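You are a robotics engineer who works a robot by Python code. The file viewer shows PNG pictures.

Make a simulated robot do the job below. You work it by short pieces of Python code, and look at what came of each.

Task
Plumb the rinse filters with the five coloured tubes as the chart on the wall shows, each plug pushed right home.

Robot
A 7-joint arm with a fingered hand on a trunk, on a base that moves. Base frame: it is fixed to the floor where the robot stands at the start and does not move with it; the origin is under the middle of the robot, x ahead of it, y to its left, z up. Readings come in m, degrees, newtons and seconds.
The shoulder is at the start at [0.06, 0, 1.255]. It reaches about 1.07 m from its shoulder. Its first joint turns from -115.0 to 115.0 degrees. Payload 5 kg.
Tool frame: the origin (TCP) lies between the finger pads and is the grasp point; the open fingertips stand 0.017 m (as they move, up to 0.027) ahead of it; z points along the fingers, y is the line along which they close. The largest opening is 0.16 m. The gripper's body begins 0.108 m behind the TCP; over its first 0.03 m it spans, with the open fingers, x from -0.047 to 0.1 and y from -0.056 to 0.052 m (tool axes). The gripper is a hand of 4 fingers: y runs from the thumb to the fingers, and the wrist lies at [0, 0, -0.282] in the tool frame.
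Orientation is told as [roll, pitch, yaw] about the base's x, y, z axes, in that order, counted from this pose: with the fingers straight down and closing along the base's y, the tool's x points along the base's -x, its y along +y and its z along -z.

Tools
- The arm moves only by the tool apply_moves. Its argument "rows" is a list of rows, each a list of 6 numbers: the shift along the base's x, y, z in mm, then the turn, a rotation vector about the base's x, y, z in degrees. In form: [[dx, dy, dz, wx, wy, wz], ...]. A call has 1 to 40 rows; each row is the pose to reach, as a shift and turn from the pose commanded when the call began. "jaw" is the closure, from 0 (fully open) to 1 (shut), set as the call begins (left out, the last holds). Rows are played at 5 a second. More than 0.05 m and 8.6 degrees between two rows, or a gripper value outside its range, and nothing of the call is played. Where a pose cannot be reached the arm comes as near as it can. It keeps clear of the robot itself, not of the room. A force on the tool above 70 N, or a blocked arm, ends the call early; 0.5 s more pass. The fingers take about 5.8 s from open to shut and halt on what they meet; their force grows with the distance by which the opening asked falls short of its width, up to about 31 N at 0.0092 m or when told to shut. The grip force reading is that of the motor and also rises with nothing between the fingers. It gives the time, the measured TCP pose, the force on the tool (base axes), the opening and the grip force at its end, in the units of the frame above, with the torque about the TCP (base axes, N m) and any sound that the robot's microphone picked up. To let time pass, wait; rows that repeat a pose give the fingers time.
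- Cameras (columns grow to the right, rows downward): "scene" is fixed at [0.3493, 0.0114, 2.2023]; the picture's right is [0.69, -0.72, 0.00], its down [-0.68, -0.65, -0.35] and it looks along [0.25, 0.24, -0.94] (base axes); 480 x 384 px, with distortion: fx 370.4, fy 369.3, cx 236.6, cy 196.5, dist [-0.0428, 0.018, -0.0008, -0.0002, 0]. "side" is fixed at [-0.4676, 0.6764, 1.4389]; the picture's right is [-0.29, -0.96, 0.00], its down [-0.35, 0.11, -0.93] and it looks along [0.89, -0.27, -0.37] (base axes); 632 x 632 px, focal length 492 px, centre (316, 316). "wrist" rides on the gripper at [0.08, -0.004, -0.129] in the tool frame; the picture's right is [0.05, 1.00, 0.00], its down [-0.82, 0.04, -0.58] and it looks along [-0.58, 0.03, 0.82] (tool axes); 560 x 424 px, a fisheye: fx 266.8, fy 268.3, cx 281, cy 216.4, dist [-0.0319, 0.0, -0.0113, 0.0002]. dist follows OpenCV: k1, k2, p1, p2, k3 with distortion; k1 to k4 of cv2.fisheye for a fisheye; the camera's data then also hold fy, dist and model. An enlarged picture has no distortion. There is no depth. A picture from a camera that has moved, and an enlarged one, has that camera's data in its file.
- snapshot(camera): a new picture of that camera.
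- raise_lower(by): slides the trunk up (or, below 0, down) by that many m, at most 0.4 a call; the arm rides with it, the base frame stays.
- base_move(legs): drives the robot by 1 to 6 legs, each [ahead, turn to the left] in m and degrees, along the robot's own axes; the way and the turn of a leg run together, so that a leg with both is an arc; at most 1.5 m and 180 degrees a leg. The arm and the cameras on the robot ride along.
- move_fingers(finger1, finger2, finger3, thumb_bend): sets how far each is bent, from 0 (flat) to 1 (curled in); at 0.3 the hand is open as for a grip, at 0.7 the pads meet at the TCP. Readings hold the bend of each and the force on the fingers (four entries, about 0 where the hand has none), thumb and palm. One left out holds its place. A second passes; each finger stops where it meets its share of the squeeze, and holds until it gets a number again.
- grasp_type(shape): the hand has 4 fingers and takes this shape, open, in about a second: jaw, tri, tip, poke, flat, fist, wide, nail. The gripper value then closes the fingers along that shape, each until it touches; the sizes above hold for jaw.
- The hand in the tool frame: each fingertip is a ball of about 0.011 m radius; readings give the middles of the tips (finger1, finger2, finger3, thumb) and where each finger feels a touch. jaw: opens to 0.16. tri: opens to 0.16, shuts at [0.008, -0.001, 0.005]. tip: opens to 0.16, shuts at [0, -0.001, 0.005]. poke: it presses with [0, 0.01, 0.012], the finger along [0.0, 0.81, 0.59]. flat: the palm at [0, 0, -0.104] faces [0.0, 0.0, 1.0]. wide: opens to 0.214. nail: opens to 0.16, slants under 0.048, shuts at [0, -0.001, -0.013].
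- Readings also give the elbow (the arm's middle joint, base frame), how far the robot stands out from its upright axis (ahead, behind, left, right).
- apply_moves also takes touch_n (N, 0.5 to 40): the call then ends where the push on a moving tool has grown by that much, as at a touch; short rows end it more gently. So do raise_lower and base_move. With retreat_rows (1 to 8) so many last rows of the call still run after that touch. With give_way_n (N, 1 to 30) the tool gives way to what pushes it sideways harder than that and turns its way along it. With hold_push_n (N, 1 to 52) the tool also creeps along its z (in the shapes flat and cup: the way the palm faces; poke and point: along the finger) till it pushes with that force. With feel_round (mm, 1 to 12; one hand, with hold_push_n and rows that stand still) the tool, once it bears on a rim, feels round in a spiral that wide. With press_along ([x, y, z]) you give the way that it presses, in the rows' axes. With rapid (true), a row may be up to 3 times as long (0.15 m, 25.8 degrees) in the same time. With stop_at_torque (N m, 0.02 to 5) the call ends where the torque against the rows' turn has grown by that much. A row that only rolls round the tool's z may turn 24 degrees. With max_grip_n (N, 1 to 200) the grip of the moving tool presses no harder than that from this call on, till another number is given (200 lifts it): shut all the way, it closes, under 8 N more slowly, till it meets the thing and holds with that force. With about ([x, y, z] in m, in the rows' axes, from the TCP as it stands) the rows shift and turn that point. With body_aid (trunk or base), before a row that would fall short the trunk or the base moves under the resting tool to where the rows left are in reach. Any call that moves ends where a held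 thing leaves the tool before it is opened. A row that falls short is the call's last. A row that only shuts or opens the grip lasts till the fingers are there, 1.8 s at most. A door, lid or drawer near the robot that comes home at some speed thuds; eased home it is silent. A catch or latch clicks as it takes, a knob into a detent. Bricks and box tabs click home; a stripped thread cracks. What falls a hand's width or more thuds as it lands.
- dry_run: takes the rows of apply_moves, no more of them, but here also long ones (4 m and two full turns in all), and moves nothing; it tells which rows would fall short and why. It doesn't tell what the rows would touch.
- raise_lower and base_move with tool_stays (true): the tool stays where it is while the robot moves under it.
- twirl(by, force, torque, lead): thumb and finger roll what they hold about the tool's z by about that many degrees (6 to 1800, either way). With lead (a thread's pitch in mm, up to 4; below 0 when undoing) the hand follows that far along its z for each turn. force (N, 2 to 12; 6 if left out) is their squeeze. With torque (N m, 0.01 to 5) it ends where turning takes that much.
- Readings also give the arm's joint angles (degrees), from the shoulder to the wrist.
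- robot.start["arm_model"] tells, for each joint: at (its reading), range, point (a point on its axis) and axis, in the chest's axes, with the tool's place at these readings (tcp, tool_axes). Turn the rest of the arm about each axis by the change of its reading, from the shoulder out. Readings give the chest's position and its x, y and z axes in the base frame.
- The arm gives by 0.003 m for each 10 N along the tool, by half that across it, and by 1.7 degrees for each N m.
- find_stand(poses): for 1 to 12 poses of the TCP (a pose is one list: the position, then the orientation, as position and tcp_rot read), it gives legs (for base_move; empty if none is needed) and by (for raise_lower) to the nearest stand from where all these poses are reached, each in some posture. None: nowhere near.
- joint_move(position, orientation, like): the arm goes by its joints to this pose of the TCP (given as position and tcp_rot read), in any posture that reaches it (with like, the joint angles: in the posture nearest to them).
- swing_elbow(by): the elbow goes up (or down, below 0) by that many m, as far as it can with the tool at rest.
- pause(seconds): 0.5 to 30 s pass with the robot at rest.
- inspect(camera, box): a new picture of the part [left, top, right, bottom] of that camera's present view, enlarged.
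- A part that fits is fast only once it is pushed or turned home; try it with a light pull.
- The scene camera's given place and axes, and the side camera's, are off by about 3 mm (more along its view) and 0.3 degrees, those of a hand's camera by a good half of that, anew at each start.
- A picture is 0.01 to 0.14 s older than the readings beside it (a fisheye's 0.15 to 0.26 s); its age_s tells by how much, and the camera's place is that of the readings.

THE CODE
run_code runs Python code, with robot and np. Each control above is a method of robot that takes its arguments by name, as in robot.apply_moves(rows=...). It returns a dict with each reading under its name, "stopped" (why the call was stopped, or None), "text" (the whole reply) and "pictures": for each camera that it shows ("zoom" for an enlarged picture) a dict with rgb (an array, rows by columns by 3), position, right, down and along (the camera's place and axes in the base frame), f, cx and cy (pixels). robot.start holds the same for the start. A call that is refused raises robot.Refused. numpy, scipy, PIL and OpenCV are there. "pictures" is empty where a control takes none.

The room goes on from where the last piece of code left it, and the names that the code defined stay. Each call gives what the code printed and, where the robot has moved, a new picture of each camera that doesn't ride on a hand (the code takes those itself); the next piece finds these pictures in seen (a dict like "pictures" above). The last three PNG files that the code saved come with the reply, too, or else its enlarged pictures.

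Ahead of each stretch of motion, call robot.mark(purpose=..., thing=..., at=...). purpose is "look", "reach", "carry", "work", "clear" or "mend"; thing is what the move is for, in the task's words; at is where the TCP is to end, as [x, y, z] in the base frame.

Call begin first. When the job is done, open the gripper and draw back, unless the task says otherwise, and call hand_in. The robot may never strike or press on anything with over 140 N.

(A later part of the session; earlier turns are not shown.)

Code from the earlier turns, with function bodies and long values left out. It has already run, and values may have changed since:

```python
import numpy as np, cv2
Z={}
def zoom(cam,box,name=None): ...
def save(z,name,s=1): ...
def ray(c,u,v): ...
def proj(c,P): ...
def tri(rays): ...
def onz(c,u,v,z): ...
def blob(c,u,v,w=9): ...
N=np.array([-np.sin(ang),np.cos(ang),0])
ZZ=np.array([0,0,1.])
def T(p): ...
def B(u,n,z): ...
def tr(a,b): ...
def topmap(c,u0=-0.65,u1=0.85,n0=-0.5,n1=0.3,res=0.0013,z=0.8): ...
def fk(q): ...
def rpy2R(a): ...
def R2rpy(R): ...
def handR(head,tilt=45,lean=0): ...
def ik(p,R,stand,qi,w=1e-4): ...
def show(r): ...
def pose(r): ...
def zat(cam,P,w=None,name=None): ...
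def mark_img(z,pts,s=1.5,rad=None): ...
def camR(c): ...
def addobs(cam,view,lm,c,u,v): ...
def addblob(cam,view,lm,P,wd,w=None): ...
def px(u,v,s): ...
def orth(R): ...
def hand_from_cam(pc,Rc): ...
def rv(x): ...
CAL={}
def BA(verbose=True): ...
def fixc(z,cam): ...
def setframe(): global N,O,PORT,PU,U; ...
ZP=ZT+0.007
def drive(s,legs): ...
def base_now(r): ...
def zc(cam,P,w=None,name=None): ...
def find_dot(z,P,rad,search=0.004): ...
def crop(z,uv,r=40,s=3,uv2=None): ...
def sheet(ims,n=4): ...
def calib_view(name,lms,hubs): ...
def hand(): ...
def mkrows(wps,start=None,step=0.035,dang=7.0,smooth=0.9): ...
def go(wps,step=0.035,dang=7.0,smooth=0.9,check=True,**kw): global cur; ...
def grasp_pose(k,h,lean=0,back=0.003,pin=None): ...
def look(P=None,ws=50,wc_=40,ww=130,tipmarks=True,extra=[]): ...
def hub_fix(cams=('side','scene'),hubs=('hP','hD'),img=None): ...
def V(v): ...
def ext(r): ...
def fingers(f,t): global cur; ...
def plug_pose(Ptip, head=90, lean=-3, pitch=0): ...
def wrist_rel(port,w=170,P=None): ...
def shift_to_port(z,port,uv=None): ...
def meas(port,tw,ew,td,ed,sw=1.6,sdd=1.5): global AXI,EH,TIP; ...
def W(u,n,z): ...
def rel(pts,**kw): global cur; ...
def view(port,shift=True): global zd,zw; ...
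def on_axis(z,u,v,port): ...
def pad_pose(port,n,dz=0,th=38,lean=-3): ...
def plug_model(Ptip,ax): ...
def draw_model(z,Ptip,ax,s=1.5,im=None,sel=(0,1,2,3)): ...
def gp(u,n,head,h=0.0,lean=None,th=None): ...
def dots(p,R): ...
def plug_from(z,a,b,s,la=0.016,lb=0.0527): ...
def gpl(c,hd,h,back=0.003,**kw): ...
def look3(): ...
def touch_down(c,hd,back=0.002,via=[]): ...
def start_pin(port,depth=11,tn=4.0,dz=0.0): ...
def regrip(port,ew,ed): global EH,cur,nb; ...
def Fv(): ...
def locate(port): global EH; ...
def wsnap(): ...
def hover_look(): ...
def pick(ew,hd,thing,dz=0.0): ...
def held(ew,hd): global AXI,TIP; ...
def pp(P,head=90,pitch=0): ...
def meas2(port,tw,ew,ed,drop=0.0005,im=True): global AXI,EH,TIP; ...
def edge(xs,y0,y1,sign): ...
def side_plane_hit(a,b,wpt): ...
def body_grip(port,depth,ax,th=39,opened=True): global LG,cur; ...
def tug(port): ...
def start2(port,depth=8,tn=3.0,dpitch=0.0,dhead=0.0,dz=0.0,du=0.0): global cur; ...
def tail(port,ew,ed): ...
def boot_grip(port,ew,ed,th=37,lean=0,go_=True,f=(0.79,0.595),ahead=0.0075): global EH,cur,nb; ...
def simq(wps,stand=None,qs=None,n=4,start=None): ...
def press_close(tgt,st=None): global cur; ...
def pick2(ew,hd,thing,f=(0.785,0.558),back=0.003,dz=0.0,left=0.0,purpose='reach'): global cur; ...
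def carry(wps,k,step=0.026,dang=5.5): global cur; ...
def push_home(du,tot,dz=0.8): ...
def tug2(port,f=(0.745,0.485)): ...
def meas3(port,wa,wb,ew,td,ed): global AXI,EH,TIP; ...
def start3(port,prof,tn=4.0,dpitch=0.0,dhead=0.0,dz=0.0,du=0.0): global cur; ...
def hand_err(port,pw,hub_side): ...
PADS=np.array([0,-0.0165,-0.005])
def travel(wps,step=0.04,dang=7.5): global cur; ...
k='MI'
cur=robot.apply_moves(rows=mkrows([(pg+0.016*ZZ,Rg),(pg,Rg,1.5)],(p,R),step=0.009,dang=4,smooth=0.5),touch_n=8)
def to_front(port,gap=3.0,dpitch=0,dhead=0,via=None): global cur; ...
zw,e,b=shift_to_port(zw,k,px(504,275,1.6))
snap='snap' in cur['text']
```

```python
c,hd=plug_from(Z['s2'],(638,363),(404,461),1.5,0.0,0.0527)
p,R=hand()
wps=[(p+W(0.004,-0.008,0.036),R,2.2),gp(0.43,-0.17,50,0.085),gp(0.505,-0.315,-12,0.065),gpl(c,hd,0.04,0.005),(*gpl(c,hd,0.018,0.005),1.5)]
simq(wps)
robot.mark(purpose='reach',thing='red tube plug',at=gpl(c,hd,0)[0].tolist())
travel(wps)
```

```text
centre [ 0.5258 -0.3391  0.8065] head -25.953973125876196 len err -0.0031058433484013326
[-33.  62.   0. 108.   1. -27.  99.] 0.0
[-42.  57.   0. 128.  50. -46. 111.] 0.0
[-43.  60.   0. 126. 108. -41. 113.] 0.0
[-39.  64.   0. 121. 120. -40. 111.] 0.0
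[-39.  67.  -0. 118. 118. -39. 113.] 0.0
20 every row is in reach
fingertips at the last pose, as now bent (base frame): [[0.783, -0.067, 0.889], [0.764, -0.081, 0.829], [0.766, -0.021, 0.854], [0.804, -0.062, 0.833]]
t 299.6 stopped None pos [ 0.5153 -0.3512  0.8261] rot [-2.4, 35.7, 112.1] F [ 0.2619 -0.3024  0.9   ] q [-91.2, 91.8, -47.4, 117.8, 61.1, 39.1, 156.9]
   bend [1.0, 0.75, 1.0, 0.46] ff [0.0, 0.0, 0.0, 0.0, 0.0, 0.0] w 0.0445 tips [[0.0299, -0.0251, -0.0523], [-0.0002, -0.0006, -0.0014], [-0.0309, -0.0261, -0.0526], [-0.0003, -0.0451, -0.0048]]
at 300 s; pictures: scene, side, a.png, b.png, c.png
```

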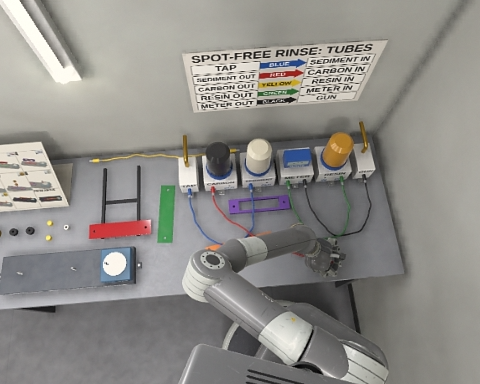

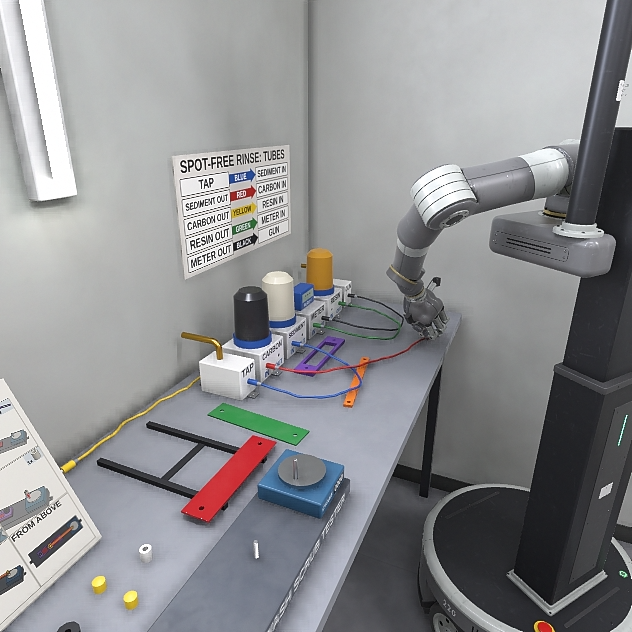

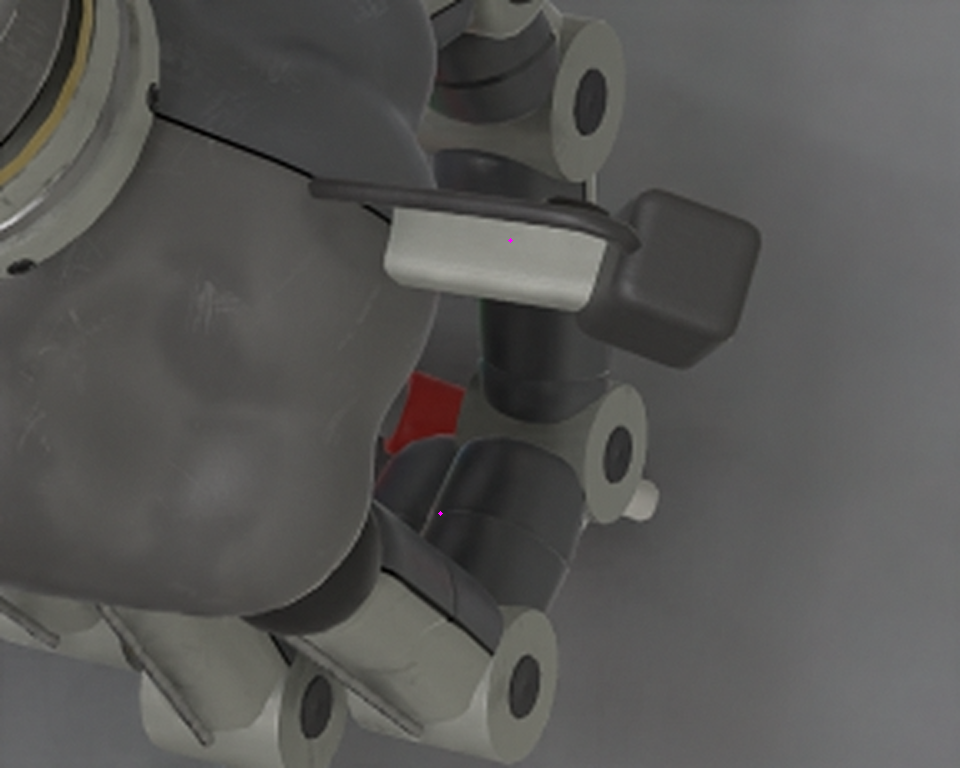

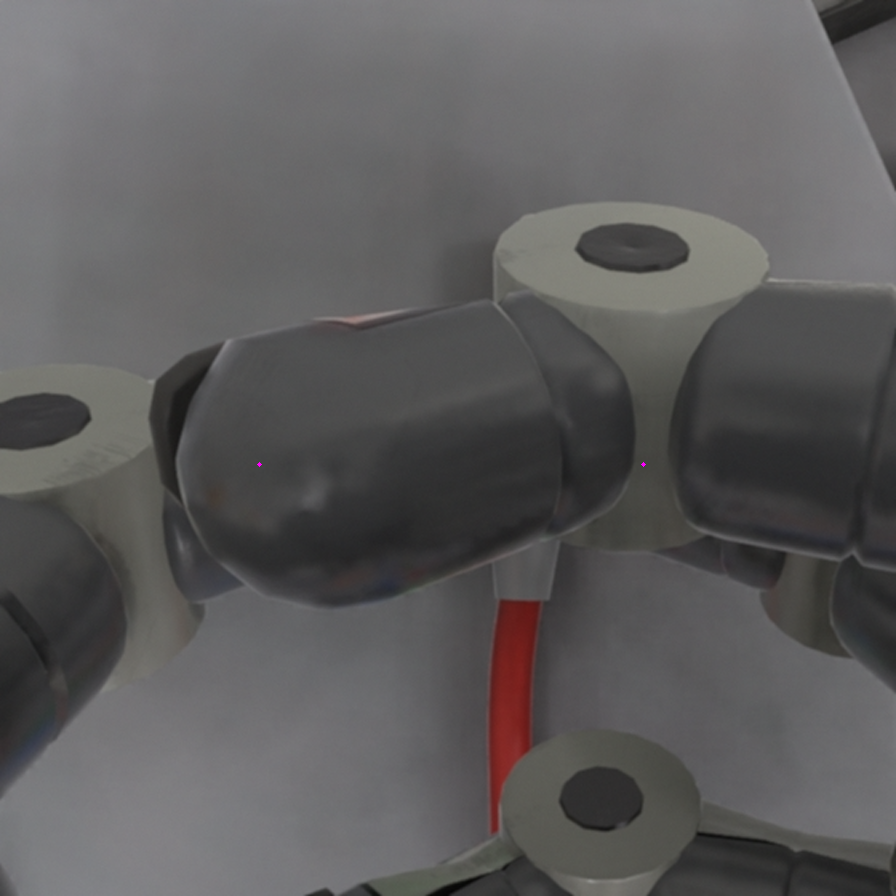

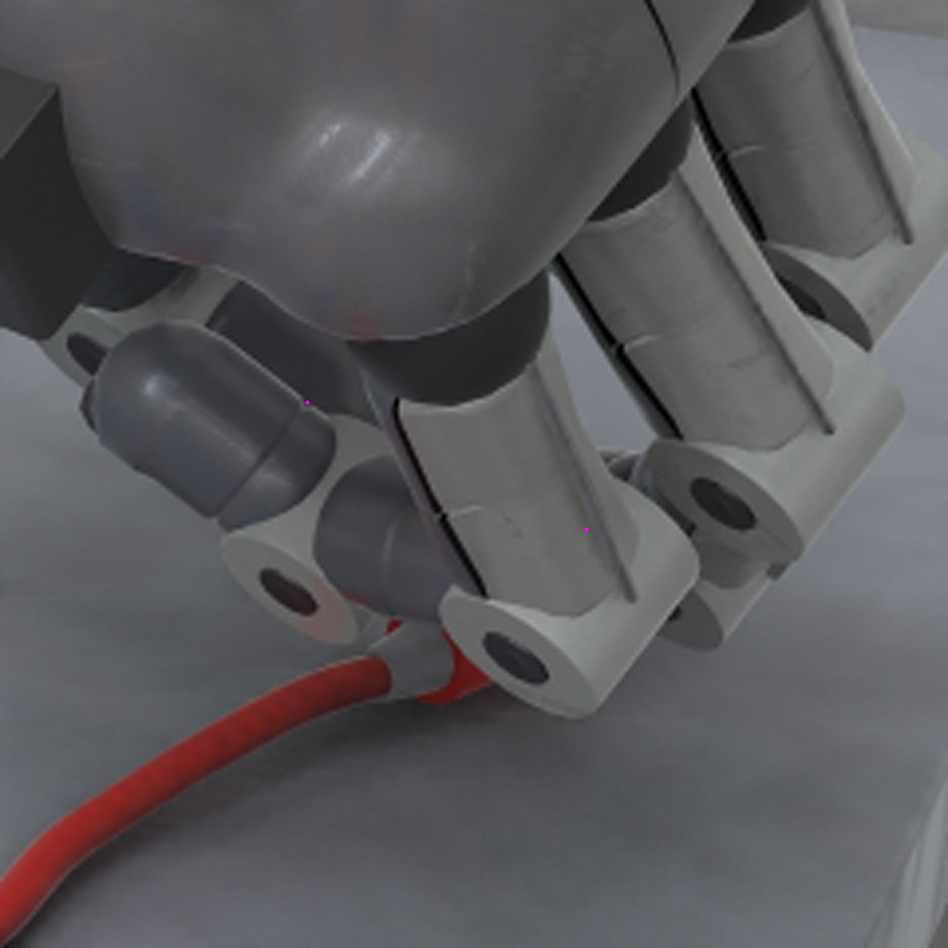

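```python
tp=T(onz(Z['ls'],*px(652,504,2),ZP));be=T(onz(Z['ld'],*px(380,675,1.5),ZP));print(tp,be)
hd=-24.0
pick2((522,598),hd,'red tube plug',f=(0.77,0.577),left=0.003,back=0.0055,dz=0.0)
hand();look3()
```

```text
[ 0.5526 -0.3512  0.8065] [ 0.5058 -0.3295  0.8065]
centre by wrist [ 0.5264 -0.3381  0.8065]
t 301.3 stopped None pos [ 0.5168 -0.3546  0.8098] rot [-3.2, 36.1, 113.2] F [-2.8529 -4.1906 10.5   ] q [-91.5, 93.7, -45.5, 116.9, 64.2, 36.1, 156.6]
   bend [1.0, 0.76, 1.0, 0.42] ff [0.0, 10.8, 0.0, 0.0, 0.0, 0.1] w 0.0461 tips [[0.0299, -0.0251, -0.0523], [-0.0001, -0.0023, -0.0021], [-0.0309, -0.0261, -0.0526], [-0.0001, -0.05, -0.0053]]
   ['touch: [-, [-0.0057, -0.0069, 0.0088], -, -]']
t 302.6 stopped None pos [ 0.5161 -0.3521  0.8122] rot [-3.5, 36.0, 113.0] F [ 0.6445 -0.897   9.8   ] q [-91.5, 93.7, -45.7, 116.8, 64.3, 36.0, 156.7]
   bend [1.0, 0.75, 1.0, 0.43] ff [0.0, 9.3, 0.1, 0.1, 10.2, 0.1] w 0.0409 tips [[0.0299, -0.0251, -0.0523], [-0.0007, 0.0004, -0.0011], [-0.0309, -0.0261, -0.0526], [-0.0005, -0.027, -0.0063]]
   ['mean force: [1.67, 0.84, 10.79]', 'touch: [-, [-0.0015, -0.0061, 0.0005], -, [-0.0006, -0.0172, 0.0023]]']
   gf 9.7
at 303 s; pictures: scene, side, a.png, b.png, c.png
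```

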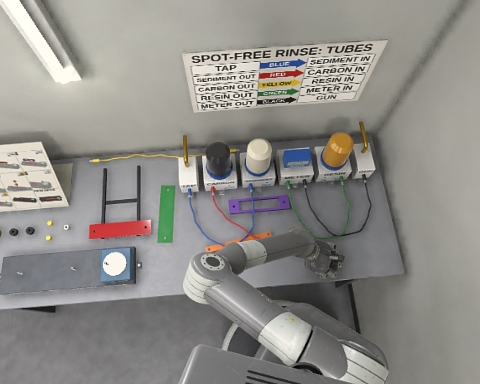

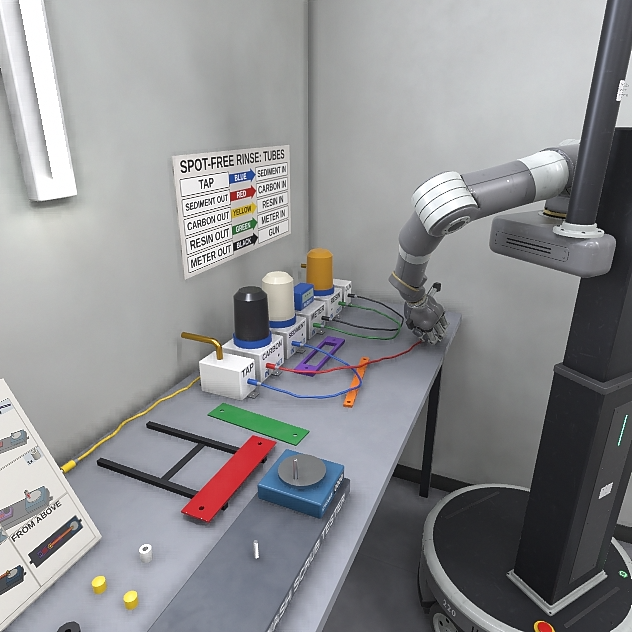

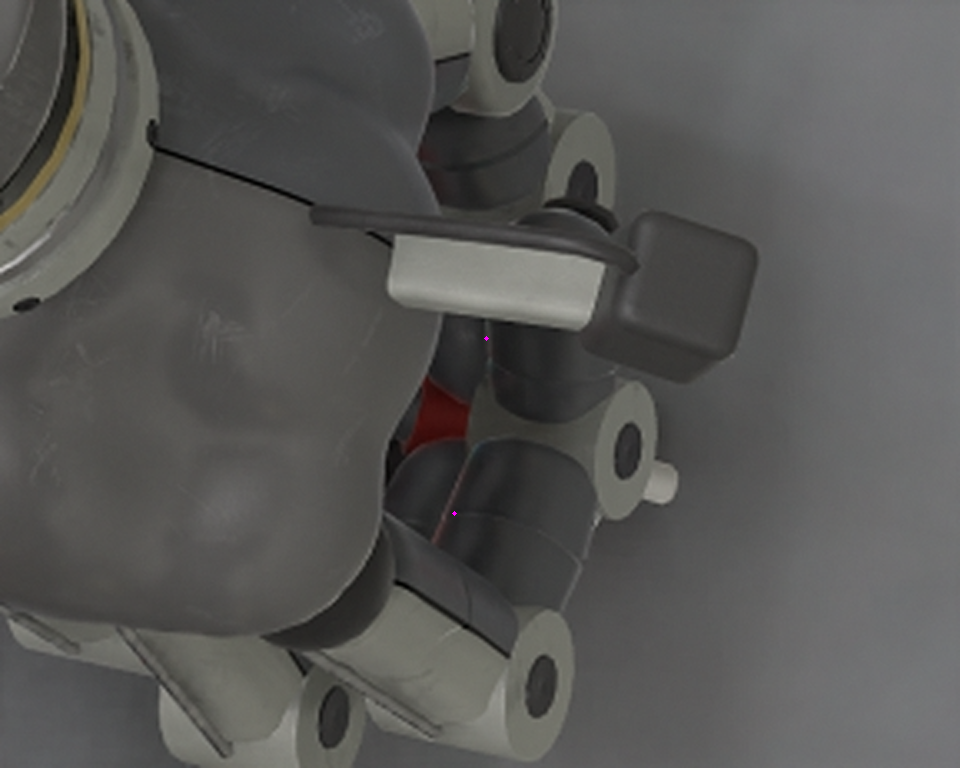

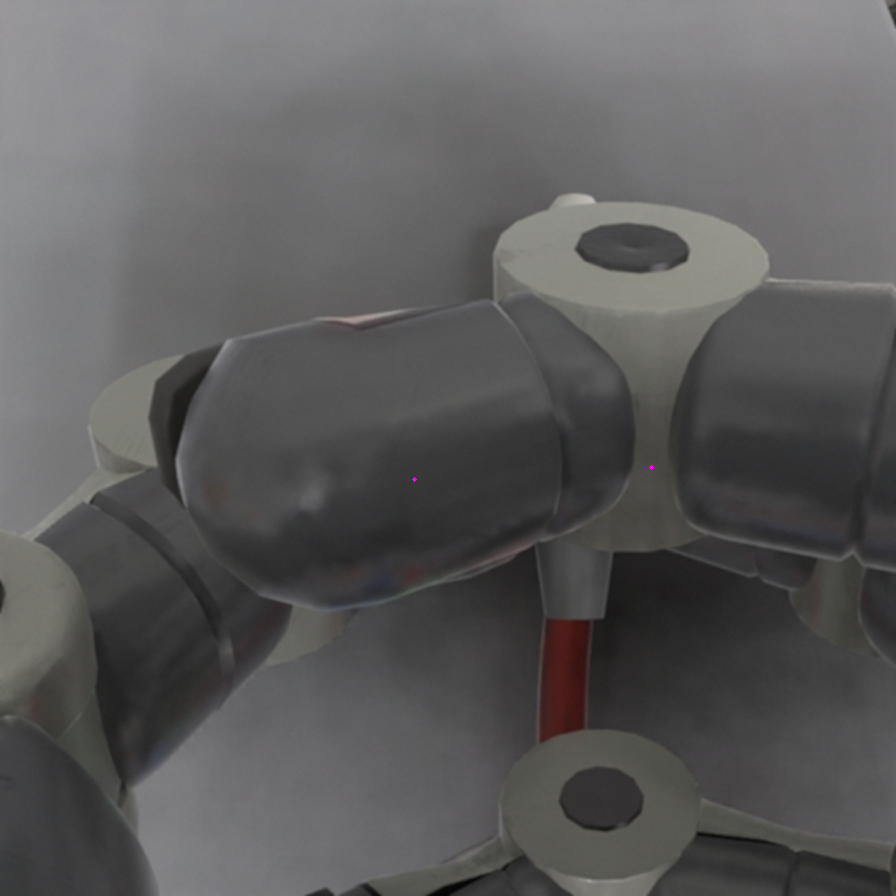

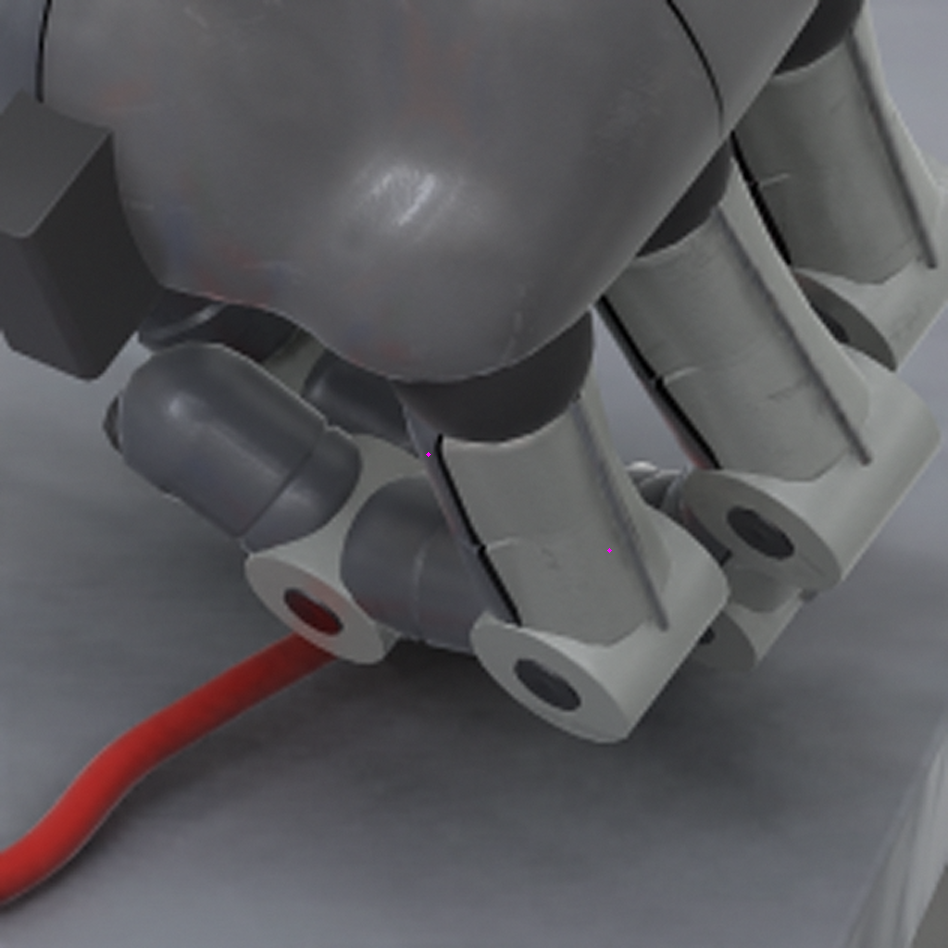

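```python
c,hd=plug_from(Z['lw'],(573,199),(575,617),1.6,0.0,0.0527)
held((575,617),hd)
p,R=hand();k='SO'
wps=[(p+0.016*ZZ,R,3.5),pp(B(0.548,-0.30,0.84),0),pp(B(0.475,-0.20,0.853),35),pp(B(0.365,-0.095,0.853),69),pp(B(0.313,-0.037,0.841),87),(*pp(PORT[k]-0.011*N-0.0015*ZZ),1.5)]
robot.mark(purpose='carry',thing='red tube plug to SEDIMENT OUT',at=wps[-1][0].tolist())
carry(wps,k,step=0.024,dang=5)
if cur['stopped'] is None: view(k)
```

```text
centre [ 0.5233 -0.3469  0.8065] head -21.381976096322777 len err -0.0008745248366218636
TIP [ 0.0235 -0.0104  0.0235] AXI [ 0.8047 -0.0464  0.5919]
28 every row is in reach
fingertips at the last pose, as now bent (base frame): [[0.797, 0.292, 0.904], [0.818, 0.279, 0.845], [0.761, 0.258, 0.87], [0.796, 0.297, 0.849]]
t 309.1 stopped None pos [ 0.3173 -0.0434  0.8458] rot [-2.4, 35.9, -135.2] F [-0.2767  1.0833 -0.1   ] q [-55.9, 67.4, -12.6, 106.5, 5.9, -32.5, 122.2]
   bend [1.0, 0.77, 1.0, 0.54] ff [0.0, 3.9, 0.0, 0.0, 3.9, 0.1] w 0.0391 tips [[0.0299, -0.0251, -0.0523], [-0.0005, -0.0043, -0.0045], [-0.0309, -0.0261, -0.0526], [-0.0005, -0.0304, -0.008]]
   ['touch: [-, [-0.0057, -0.0093, 0.0066], -, [-0.0054, -0.0245, 0.0064]]']
shift [-1.8437  1.7484  0.6772]
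shift [-1.8458  1.7458  0.6764]
at 309 s; pictures: scene, side, a.png, b.png
```

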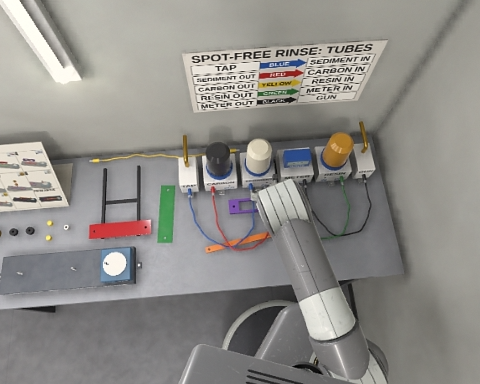

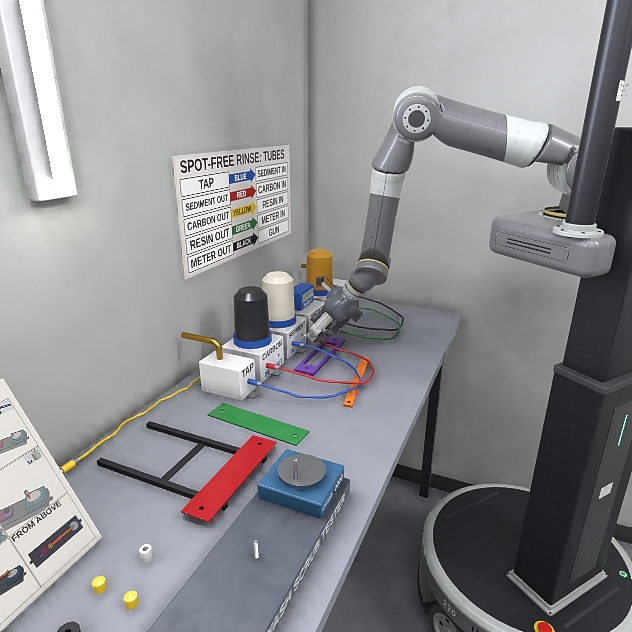

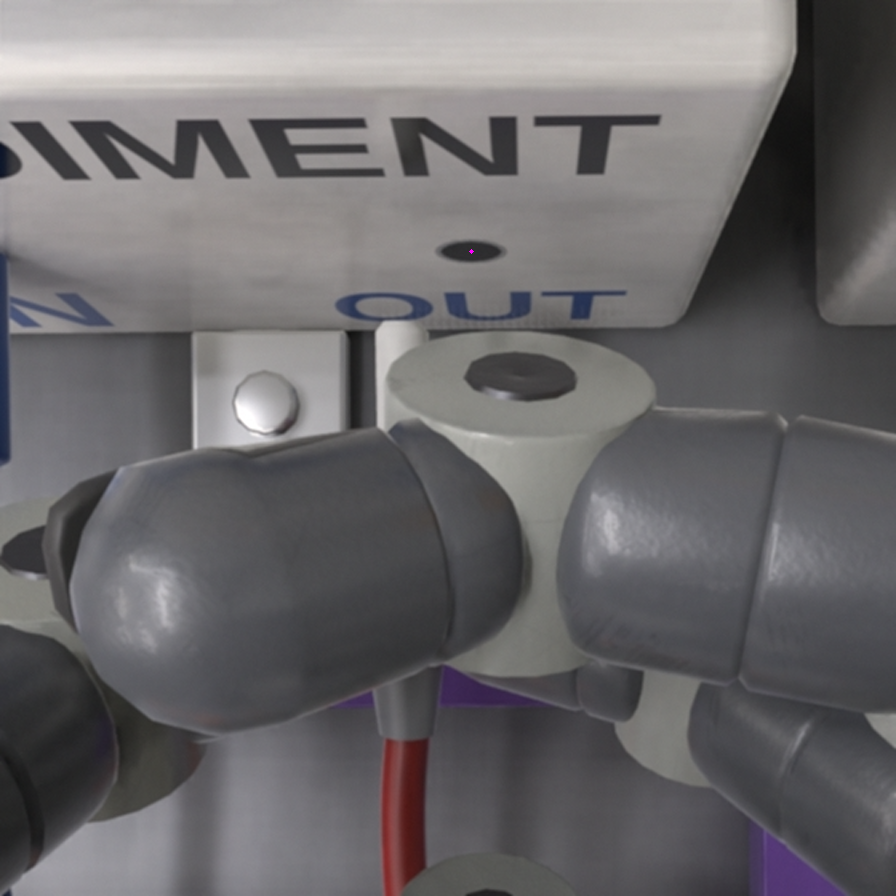

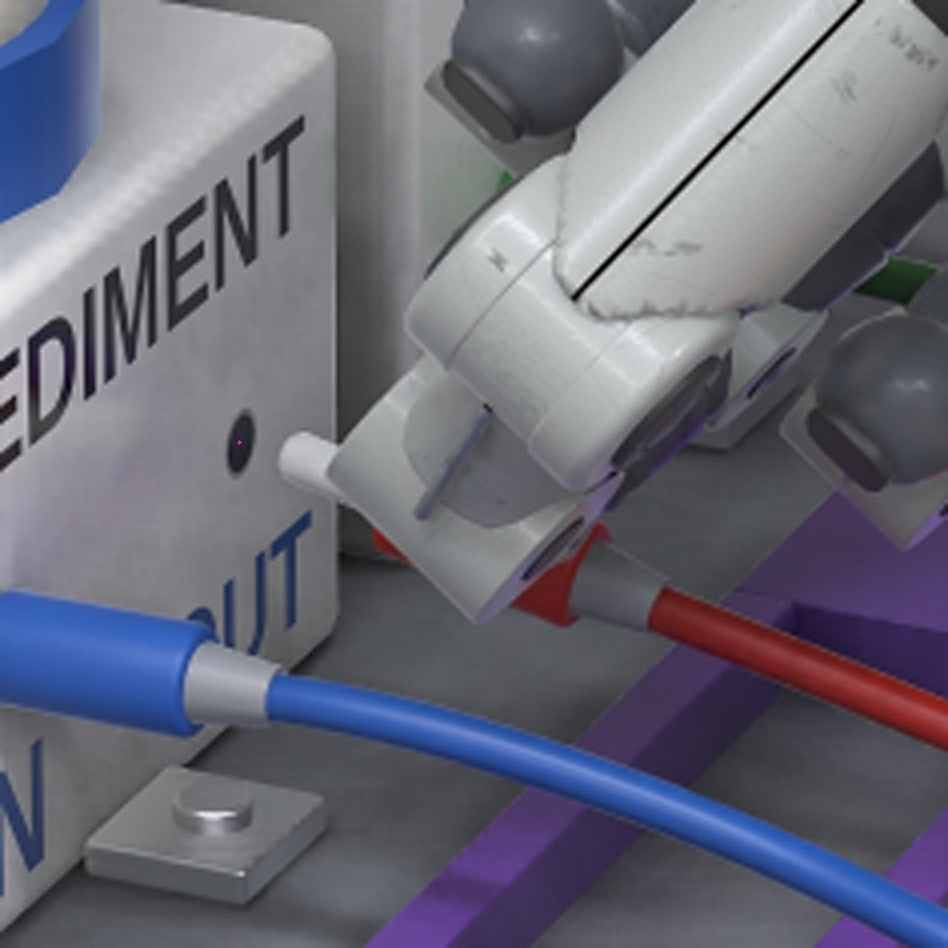

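```python
meas(k,(402,328),(407,735),(291,459),(659,609))
robot.mark(purpose='carry',thing='red tube plug to SEDIMENT OUT',at=(PORT[k]+W(0.017,-0.033,0.007)).tolist())
to_front(k,3.2,dpitch=-5,dhead=0)
```

```text
tip-port mm [ -8.3626 -10.8547   3.2211] len 0.05162064247648801 head 88.93224587275714 pitch 11.85692473519047 res 0.00030860165404341365 6.794888334664451e-05
TIP [ 0.0231 -0.0176  0.0203] AXI [ 0.9113 -0.0385  0.4099] theta 24.217542833502016
t 310.4 stopped None pos [ 0.3253 -0.0371  0.8433] rot [-2.3, 31.1, -134.7] F [-0.0553  0.2167 -0.7   ] q [-51.6, 66.2, -10.1, 103.3, -2.2, -23.3, 120.7]
   bend [1.0, 0.77, 1.0, 0.54] ff [0.0, 3.8, 0.0, 0.0, 3.8, 0.0] w 0.0391 tips [[0.0299, -0.0251, -0.0523], [-0.0005, -0.0043, -0.0045], [-0.0309, -0.0261, -0.0526], [-0.0005, -0.0304, -0.008]]
   ['touch: [-, [-0.0051, -0.0103, 0.0062], -, [-0.0051, -0.0237, 0.0067]]']
at 310 s; pictures: scene, side, a.png, b.png
```

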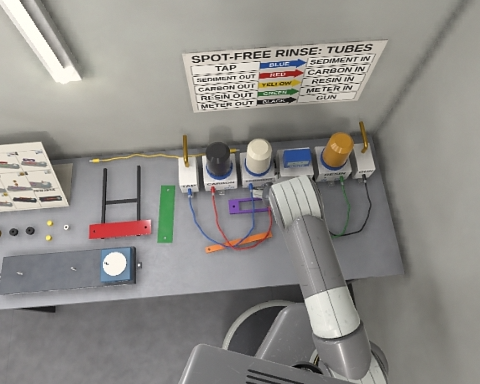

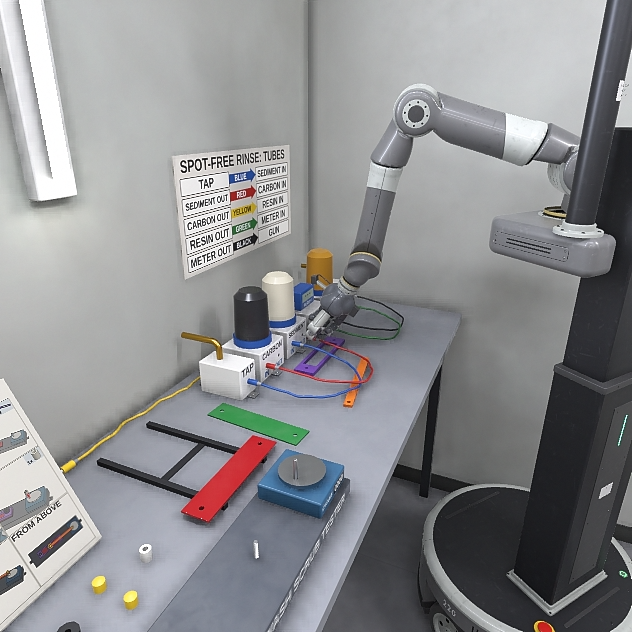

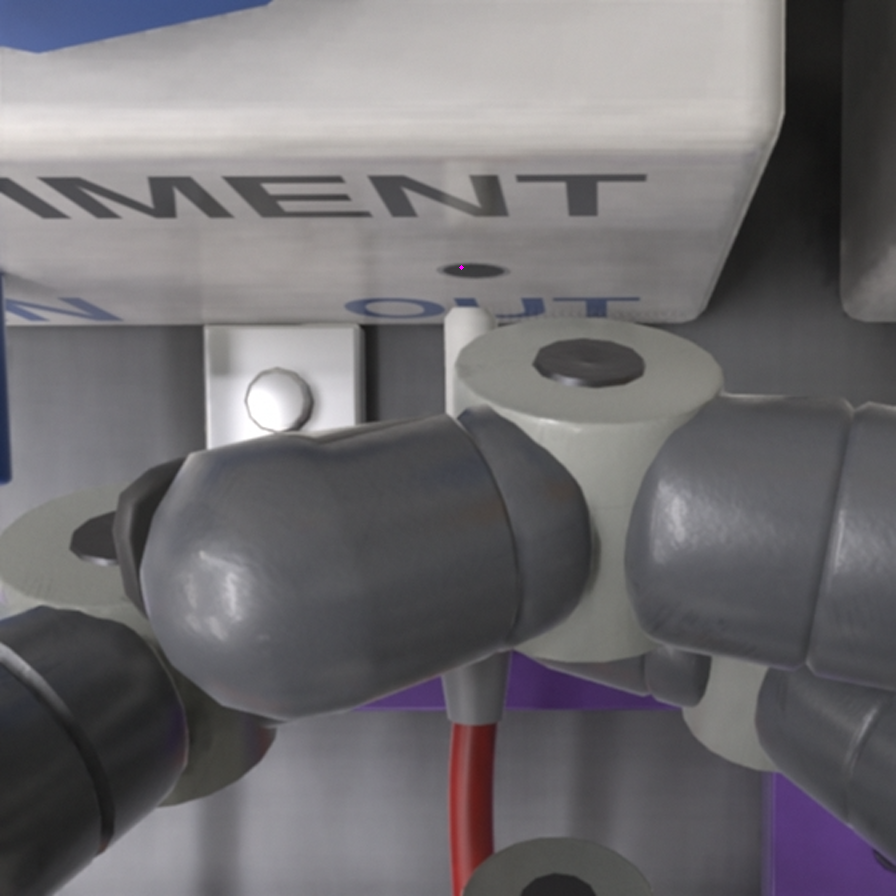

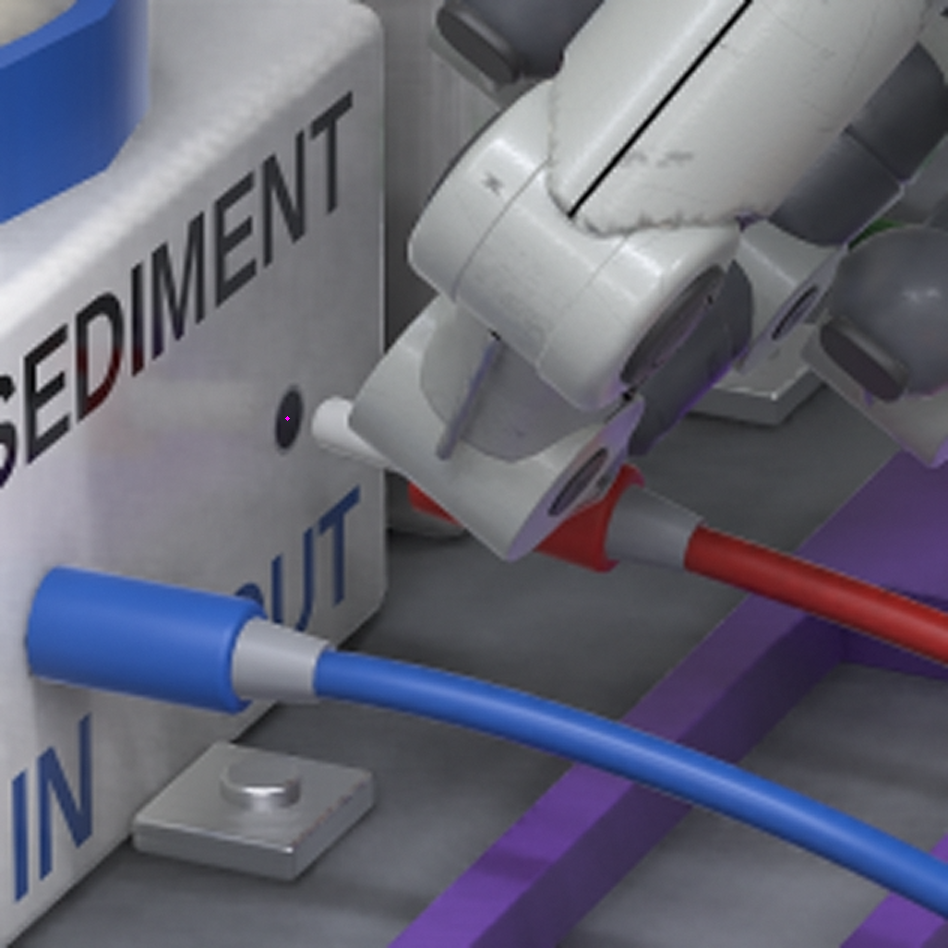

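```python
zw,e,b=shift_to_port(zw,k,px(474,270,1.6))
meas(k,(471,314),(475,720),(325,423),(694,546))
```

```text
tip-port mm [-0.3638 -5.4262  0.5169] len 0.05129845430075865 head 89.04865321516502 pitch 7.819442852795578 res 3.403144591552793e-05 7.868164321568028e-05
TIP [ 0.0242 -0.0175  0.0184] AXI [ 0.9173 -0.0354  0.3966] theta 23.380004440991655
at 310 s; pictures: none, as the robot has not moved
```

```python
robot.mark(purpose='work',thing='red tube plug into SEDIMENT OUT',at=(PORT[k]+W(0.017,-0.023,0.007)).tolist())
d0=5.4
rel([(0.3,2.5,-0.4),(0.35,d0,-0.5)]+[(0.35+0.3*l/4,d0+s,-0.5+l) for s,l in [(2,0.5),(3.5,2.1),(5.2,3.4),(7.3,3.8),(9.3,3.8)]],touch_n=3.8)
hand();view(k,shift=False)
```

```text
t 312.1 stopped None pos [ 0.3265 -0.0237  0.8469] rot [-2.3, 31.1, -134.7] F [-0.6554 -1.229   0.9   ] q [-50.6, 66.4, -9.5, 100.9, -3.6, -20.8, 119.9]
   bend [1.0, 0.77, 1.0, 0.54] ff [0.1, 3.9, 0.0, 0.0, 4.1, 0.0] w 0.0391 tips [[0.0299, -0.0251, -0.0523], [-0.0002, -0.0049, -0.0034], [-0.0309, -0.0261, -0.0526], [-0.0005, -0.0304, -0.008]]
   ['touch: [-, [-0.0064, -0.0098, 0.0076], -, [-0.0075, -0.0244, 0.0064]]']
at 312 s; pictures: scene, side, a.png, b.png
```

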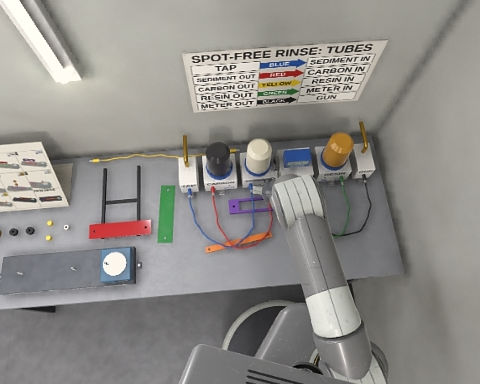

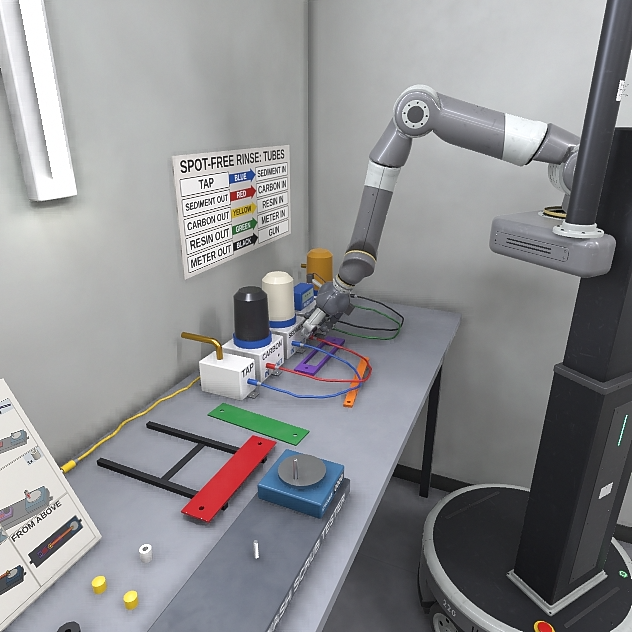

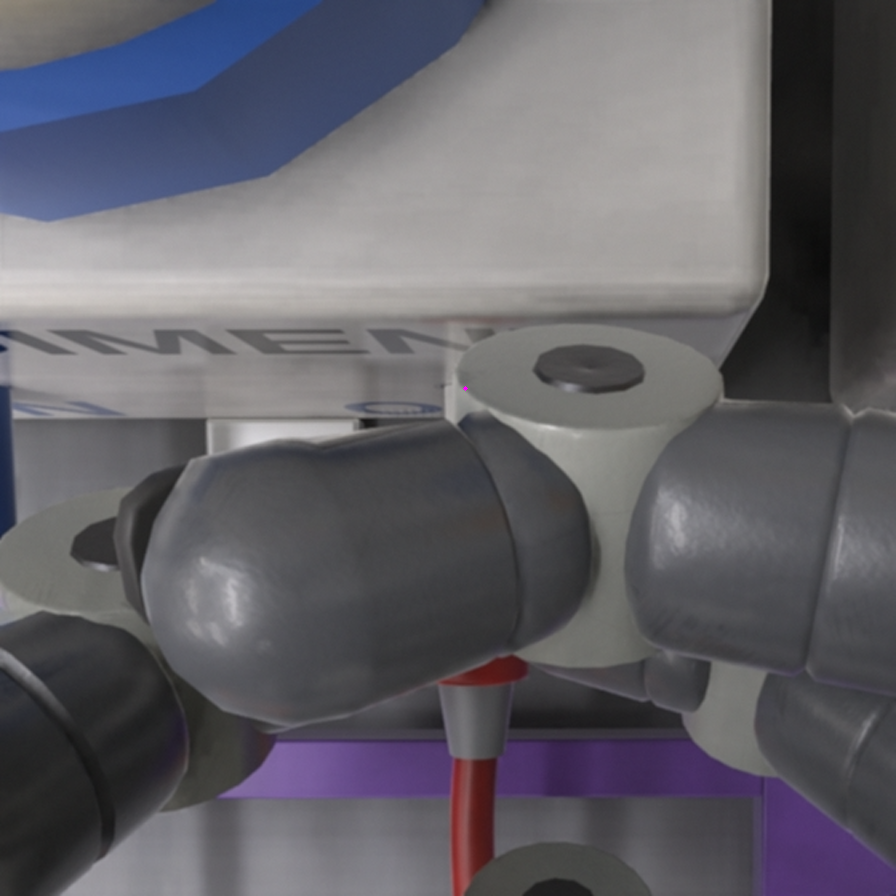

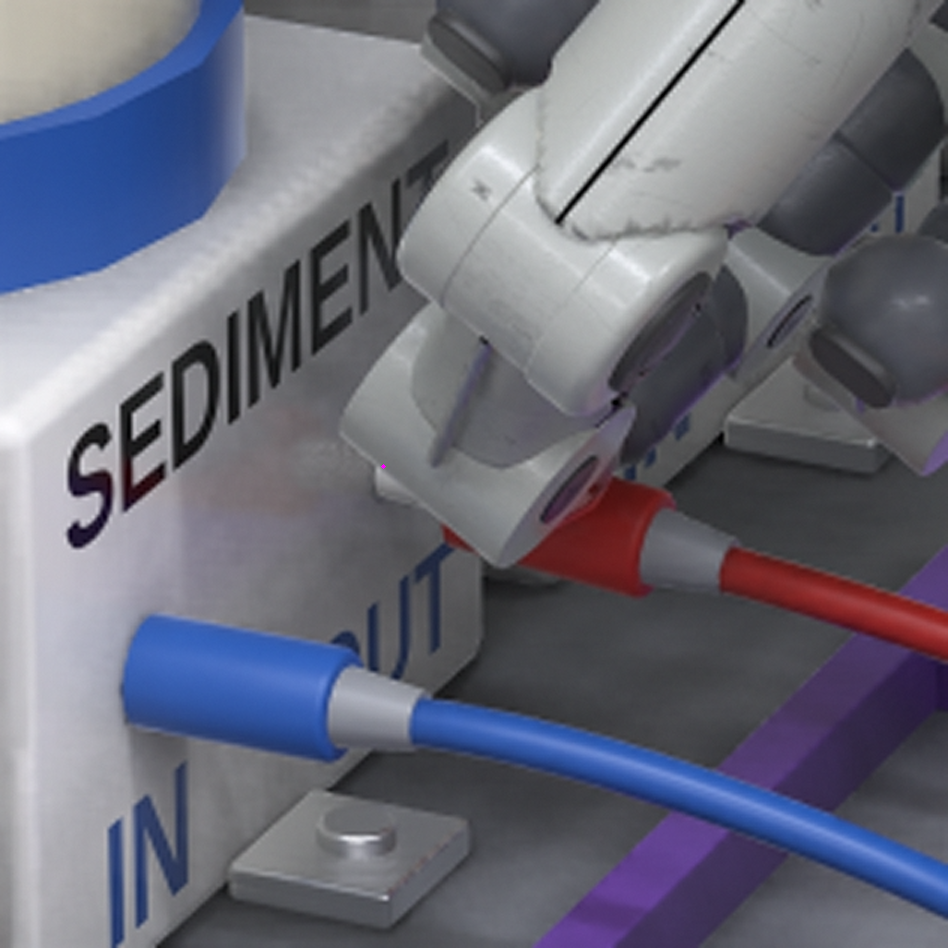

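```python
tail(k,(476,754),(730,569))
fingers(0.735,0.52)
hand();view(k,shift=False)
```

```text
side only: depth 4.196751721680442 sag -5.212918194433036 pitch 6.260523753724674
tri [ -0.8948 -47.3118  -4.9441] 0.0005532399646434896 in hand [-0.0275 -0.0152 -0.0031] was [-0.0235 -0.0156 -0.0023]
t 313.0 stopped None pos [ 0.3265 -0.0233  0.8468] rot [-2.4, 31.2, -134.7] F [ 0.519   0.3172 -0.6   ] q [-50.6, 66.4, -9.5, 100.9, -3.5, -20.9, 119.9]
   bend [1.0, 0.73, 1.0, 0.44] ff [0.0, 0.0, 0.1, 0.0, 0.0, 0.1] w 0.0444 tips [[0.0299, -0.0251, -0.0523], [0.0, 0.0051, 0.0014], [-0.0309, -0.0261, -0.0526], [-0.0006, -0.0391, -0.0023]]
   ['mean force: [-0.51, -0.36, 0.06]']
   gf 0.1
at 313 s; pictures: scene, side, a.png, b.png
```

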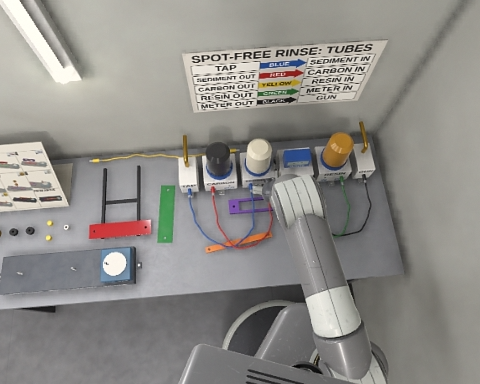

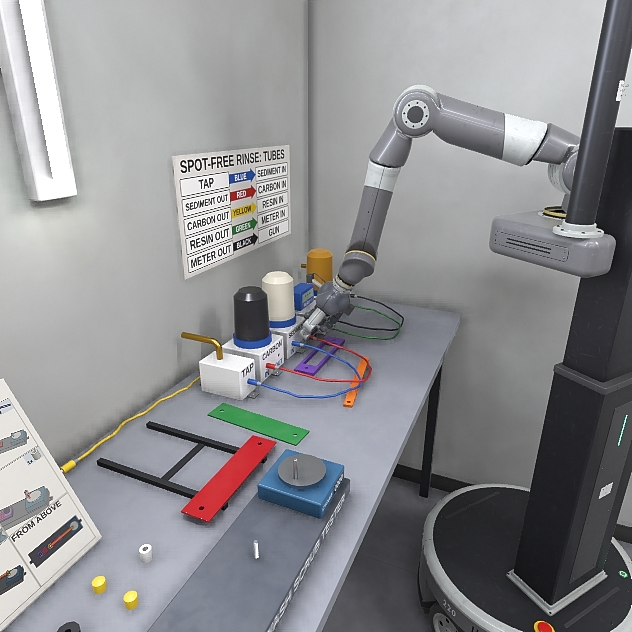

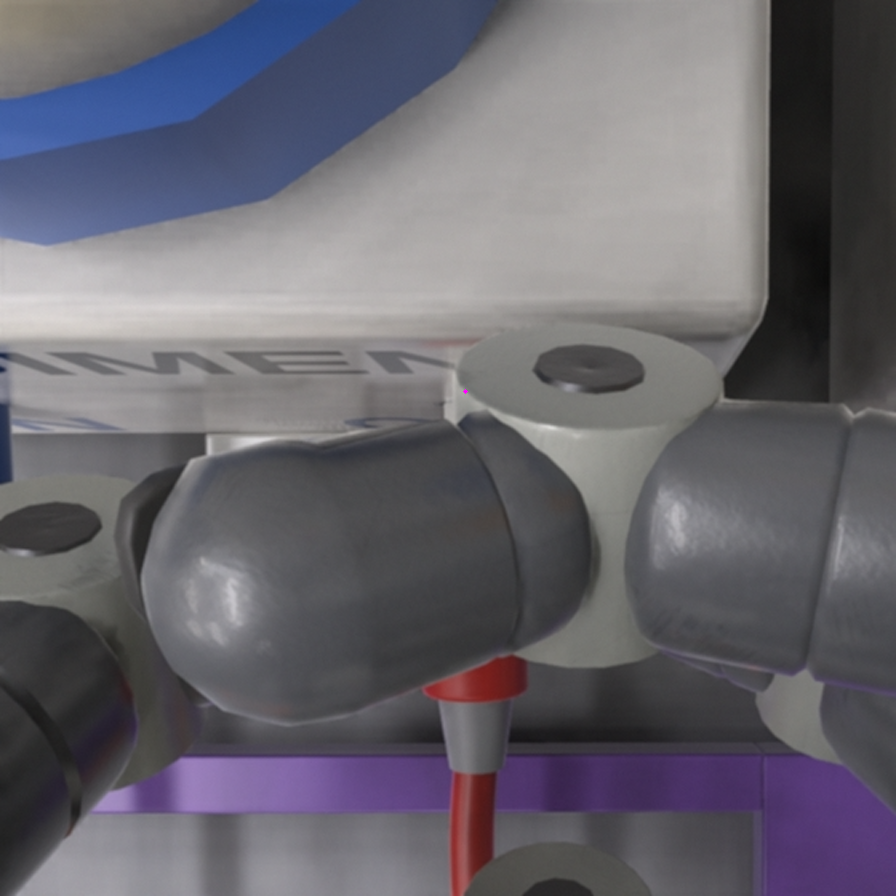

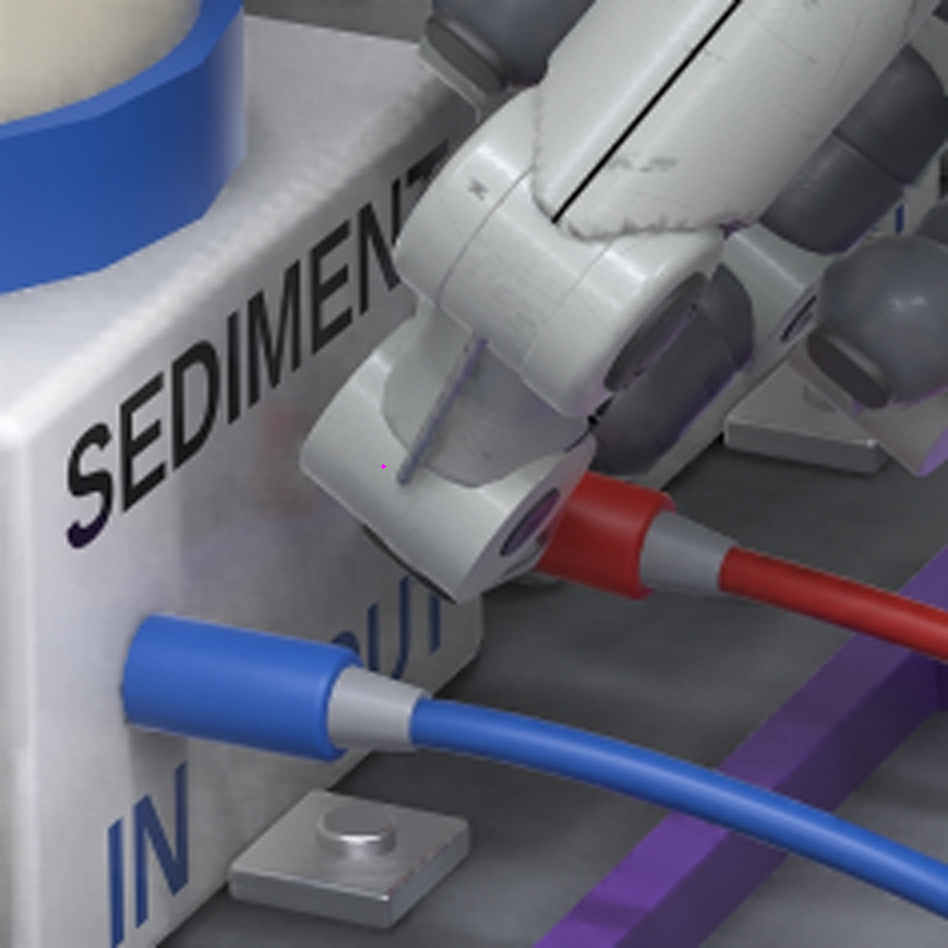

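```python
p,R=zw['H'];z=dict(zw);z['position']=p+R@CAL['m'][0]
Q=PORT[k]+W(-0.0009,-0.0474,-0.005);ax=PORT[k]-0.0004*ZZ-Q;ax/=np.linalg.norm(ax)
e=Q-onz(z,*px(475,769,1.6),Q[2]);print(V(e)*1e3);EH=e
Rg=handR(89,33,0);Pg=Q+0.0045*ax+W(0.0005,0,0.0017);pg=Pg-Rg@PADS-EH;print(T(pg))
cur=robot.apply_moves(rows=mkrows([(pg+W(0,0.003,0.006),Rg),(pg,Rg,1.3)],(p,R),step=0.009,dang=4,smooth=0.5));show(cur);ext(cur)
hand();hand();view(k,shift=False)
```

```text
[-1.2309  1.3608  0.    ]
[ 0.3259 -0.0419  0.8323]
t 314.2 stopped None pos [ 0.3268 -0.0424  0.835 ] rot [-0.1, 32.8, -132.2] F [ 0.1309 -0.1512  0.6   ] q [-54.9, 68.3, -12.9, 103.8, 0.3, -27.1, 121.6]
   bend [1.0, 0.73, 1.0, 0.45] ff [0.0, 0.0, 0.0, 0.0, 0.1, 0.0] w 0.0441 tips [[0.0299, -0.0251, -0.0523], [0.0, 0.0051, 0.0014], [-0.0309, -0.0261, -0.0526], [0.0005, -0.0365, -0.0032]]
at 314 s; pictures: scene, side, a.png, b.png
```

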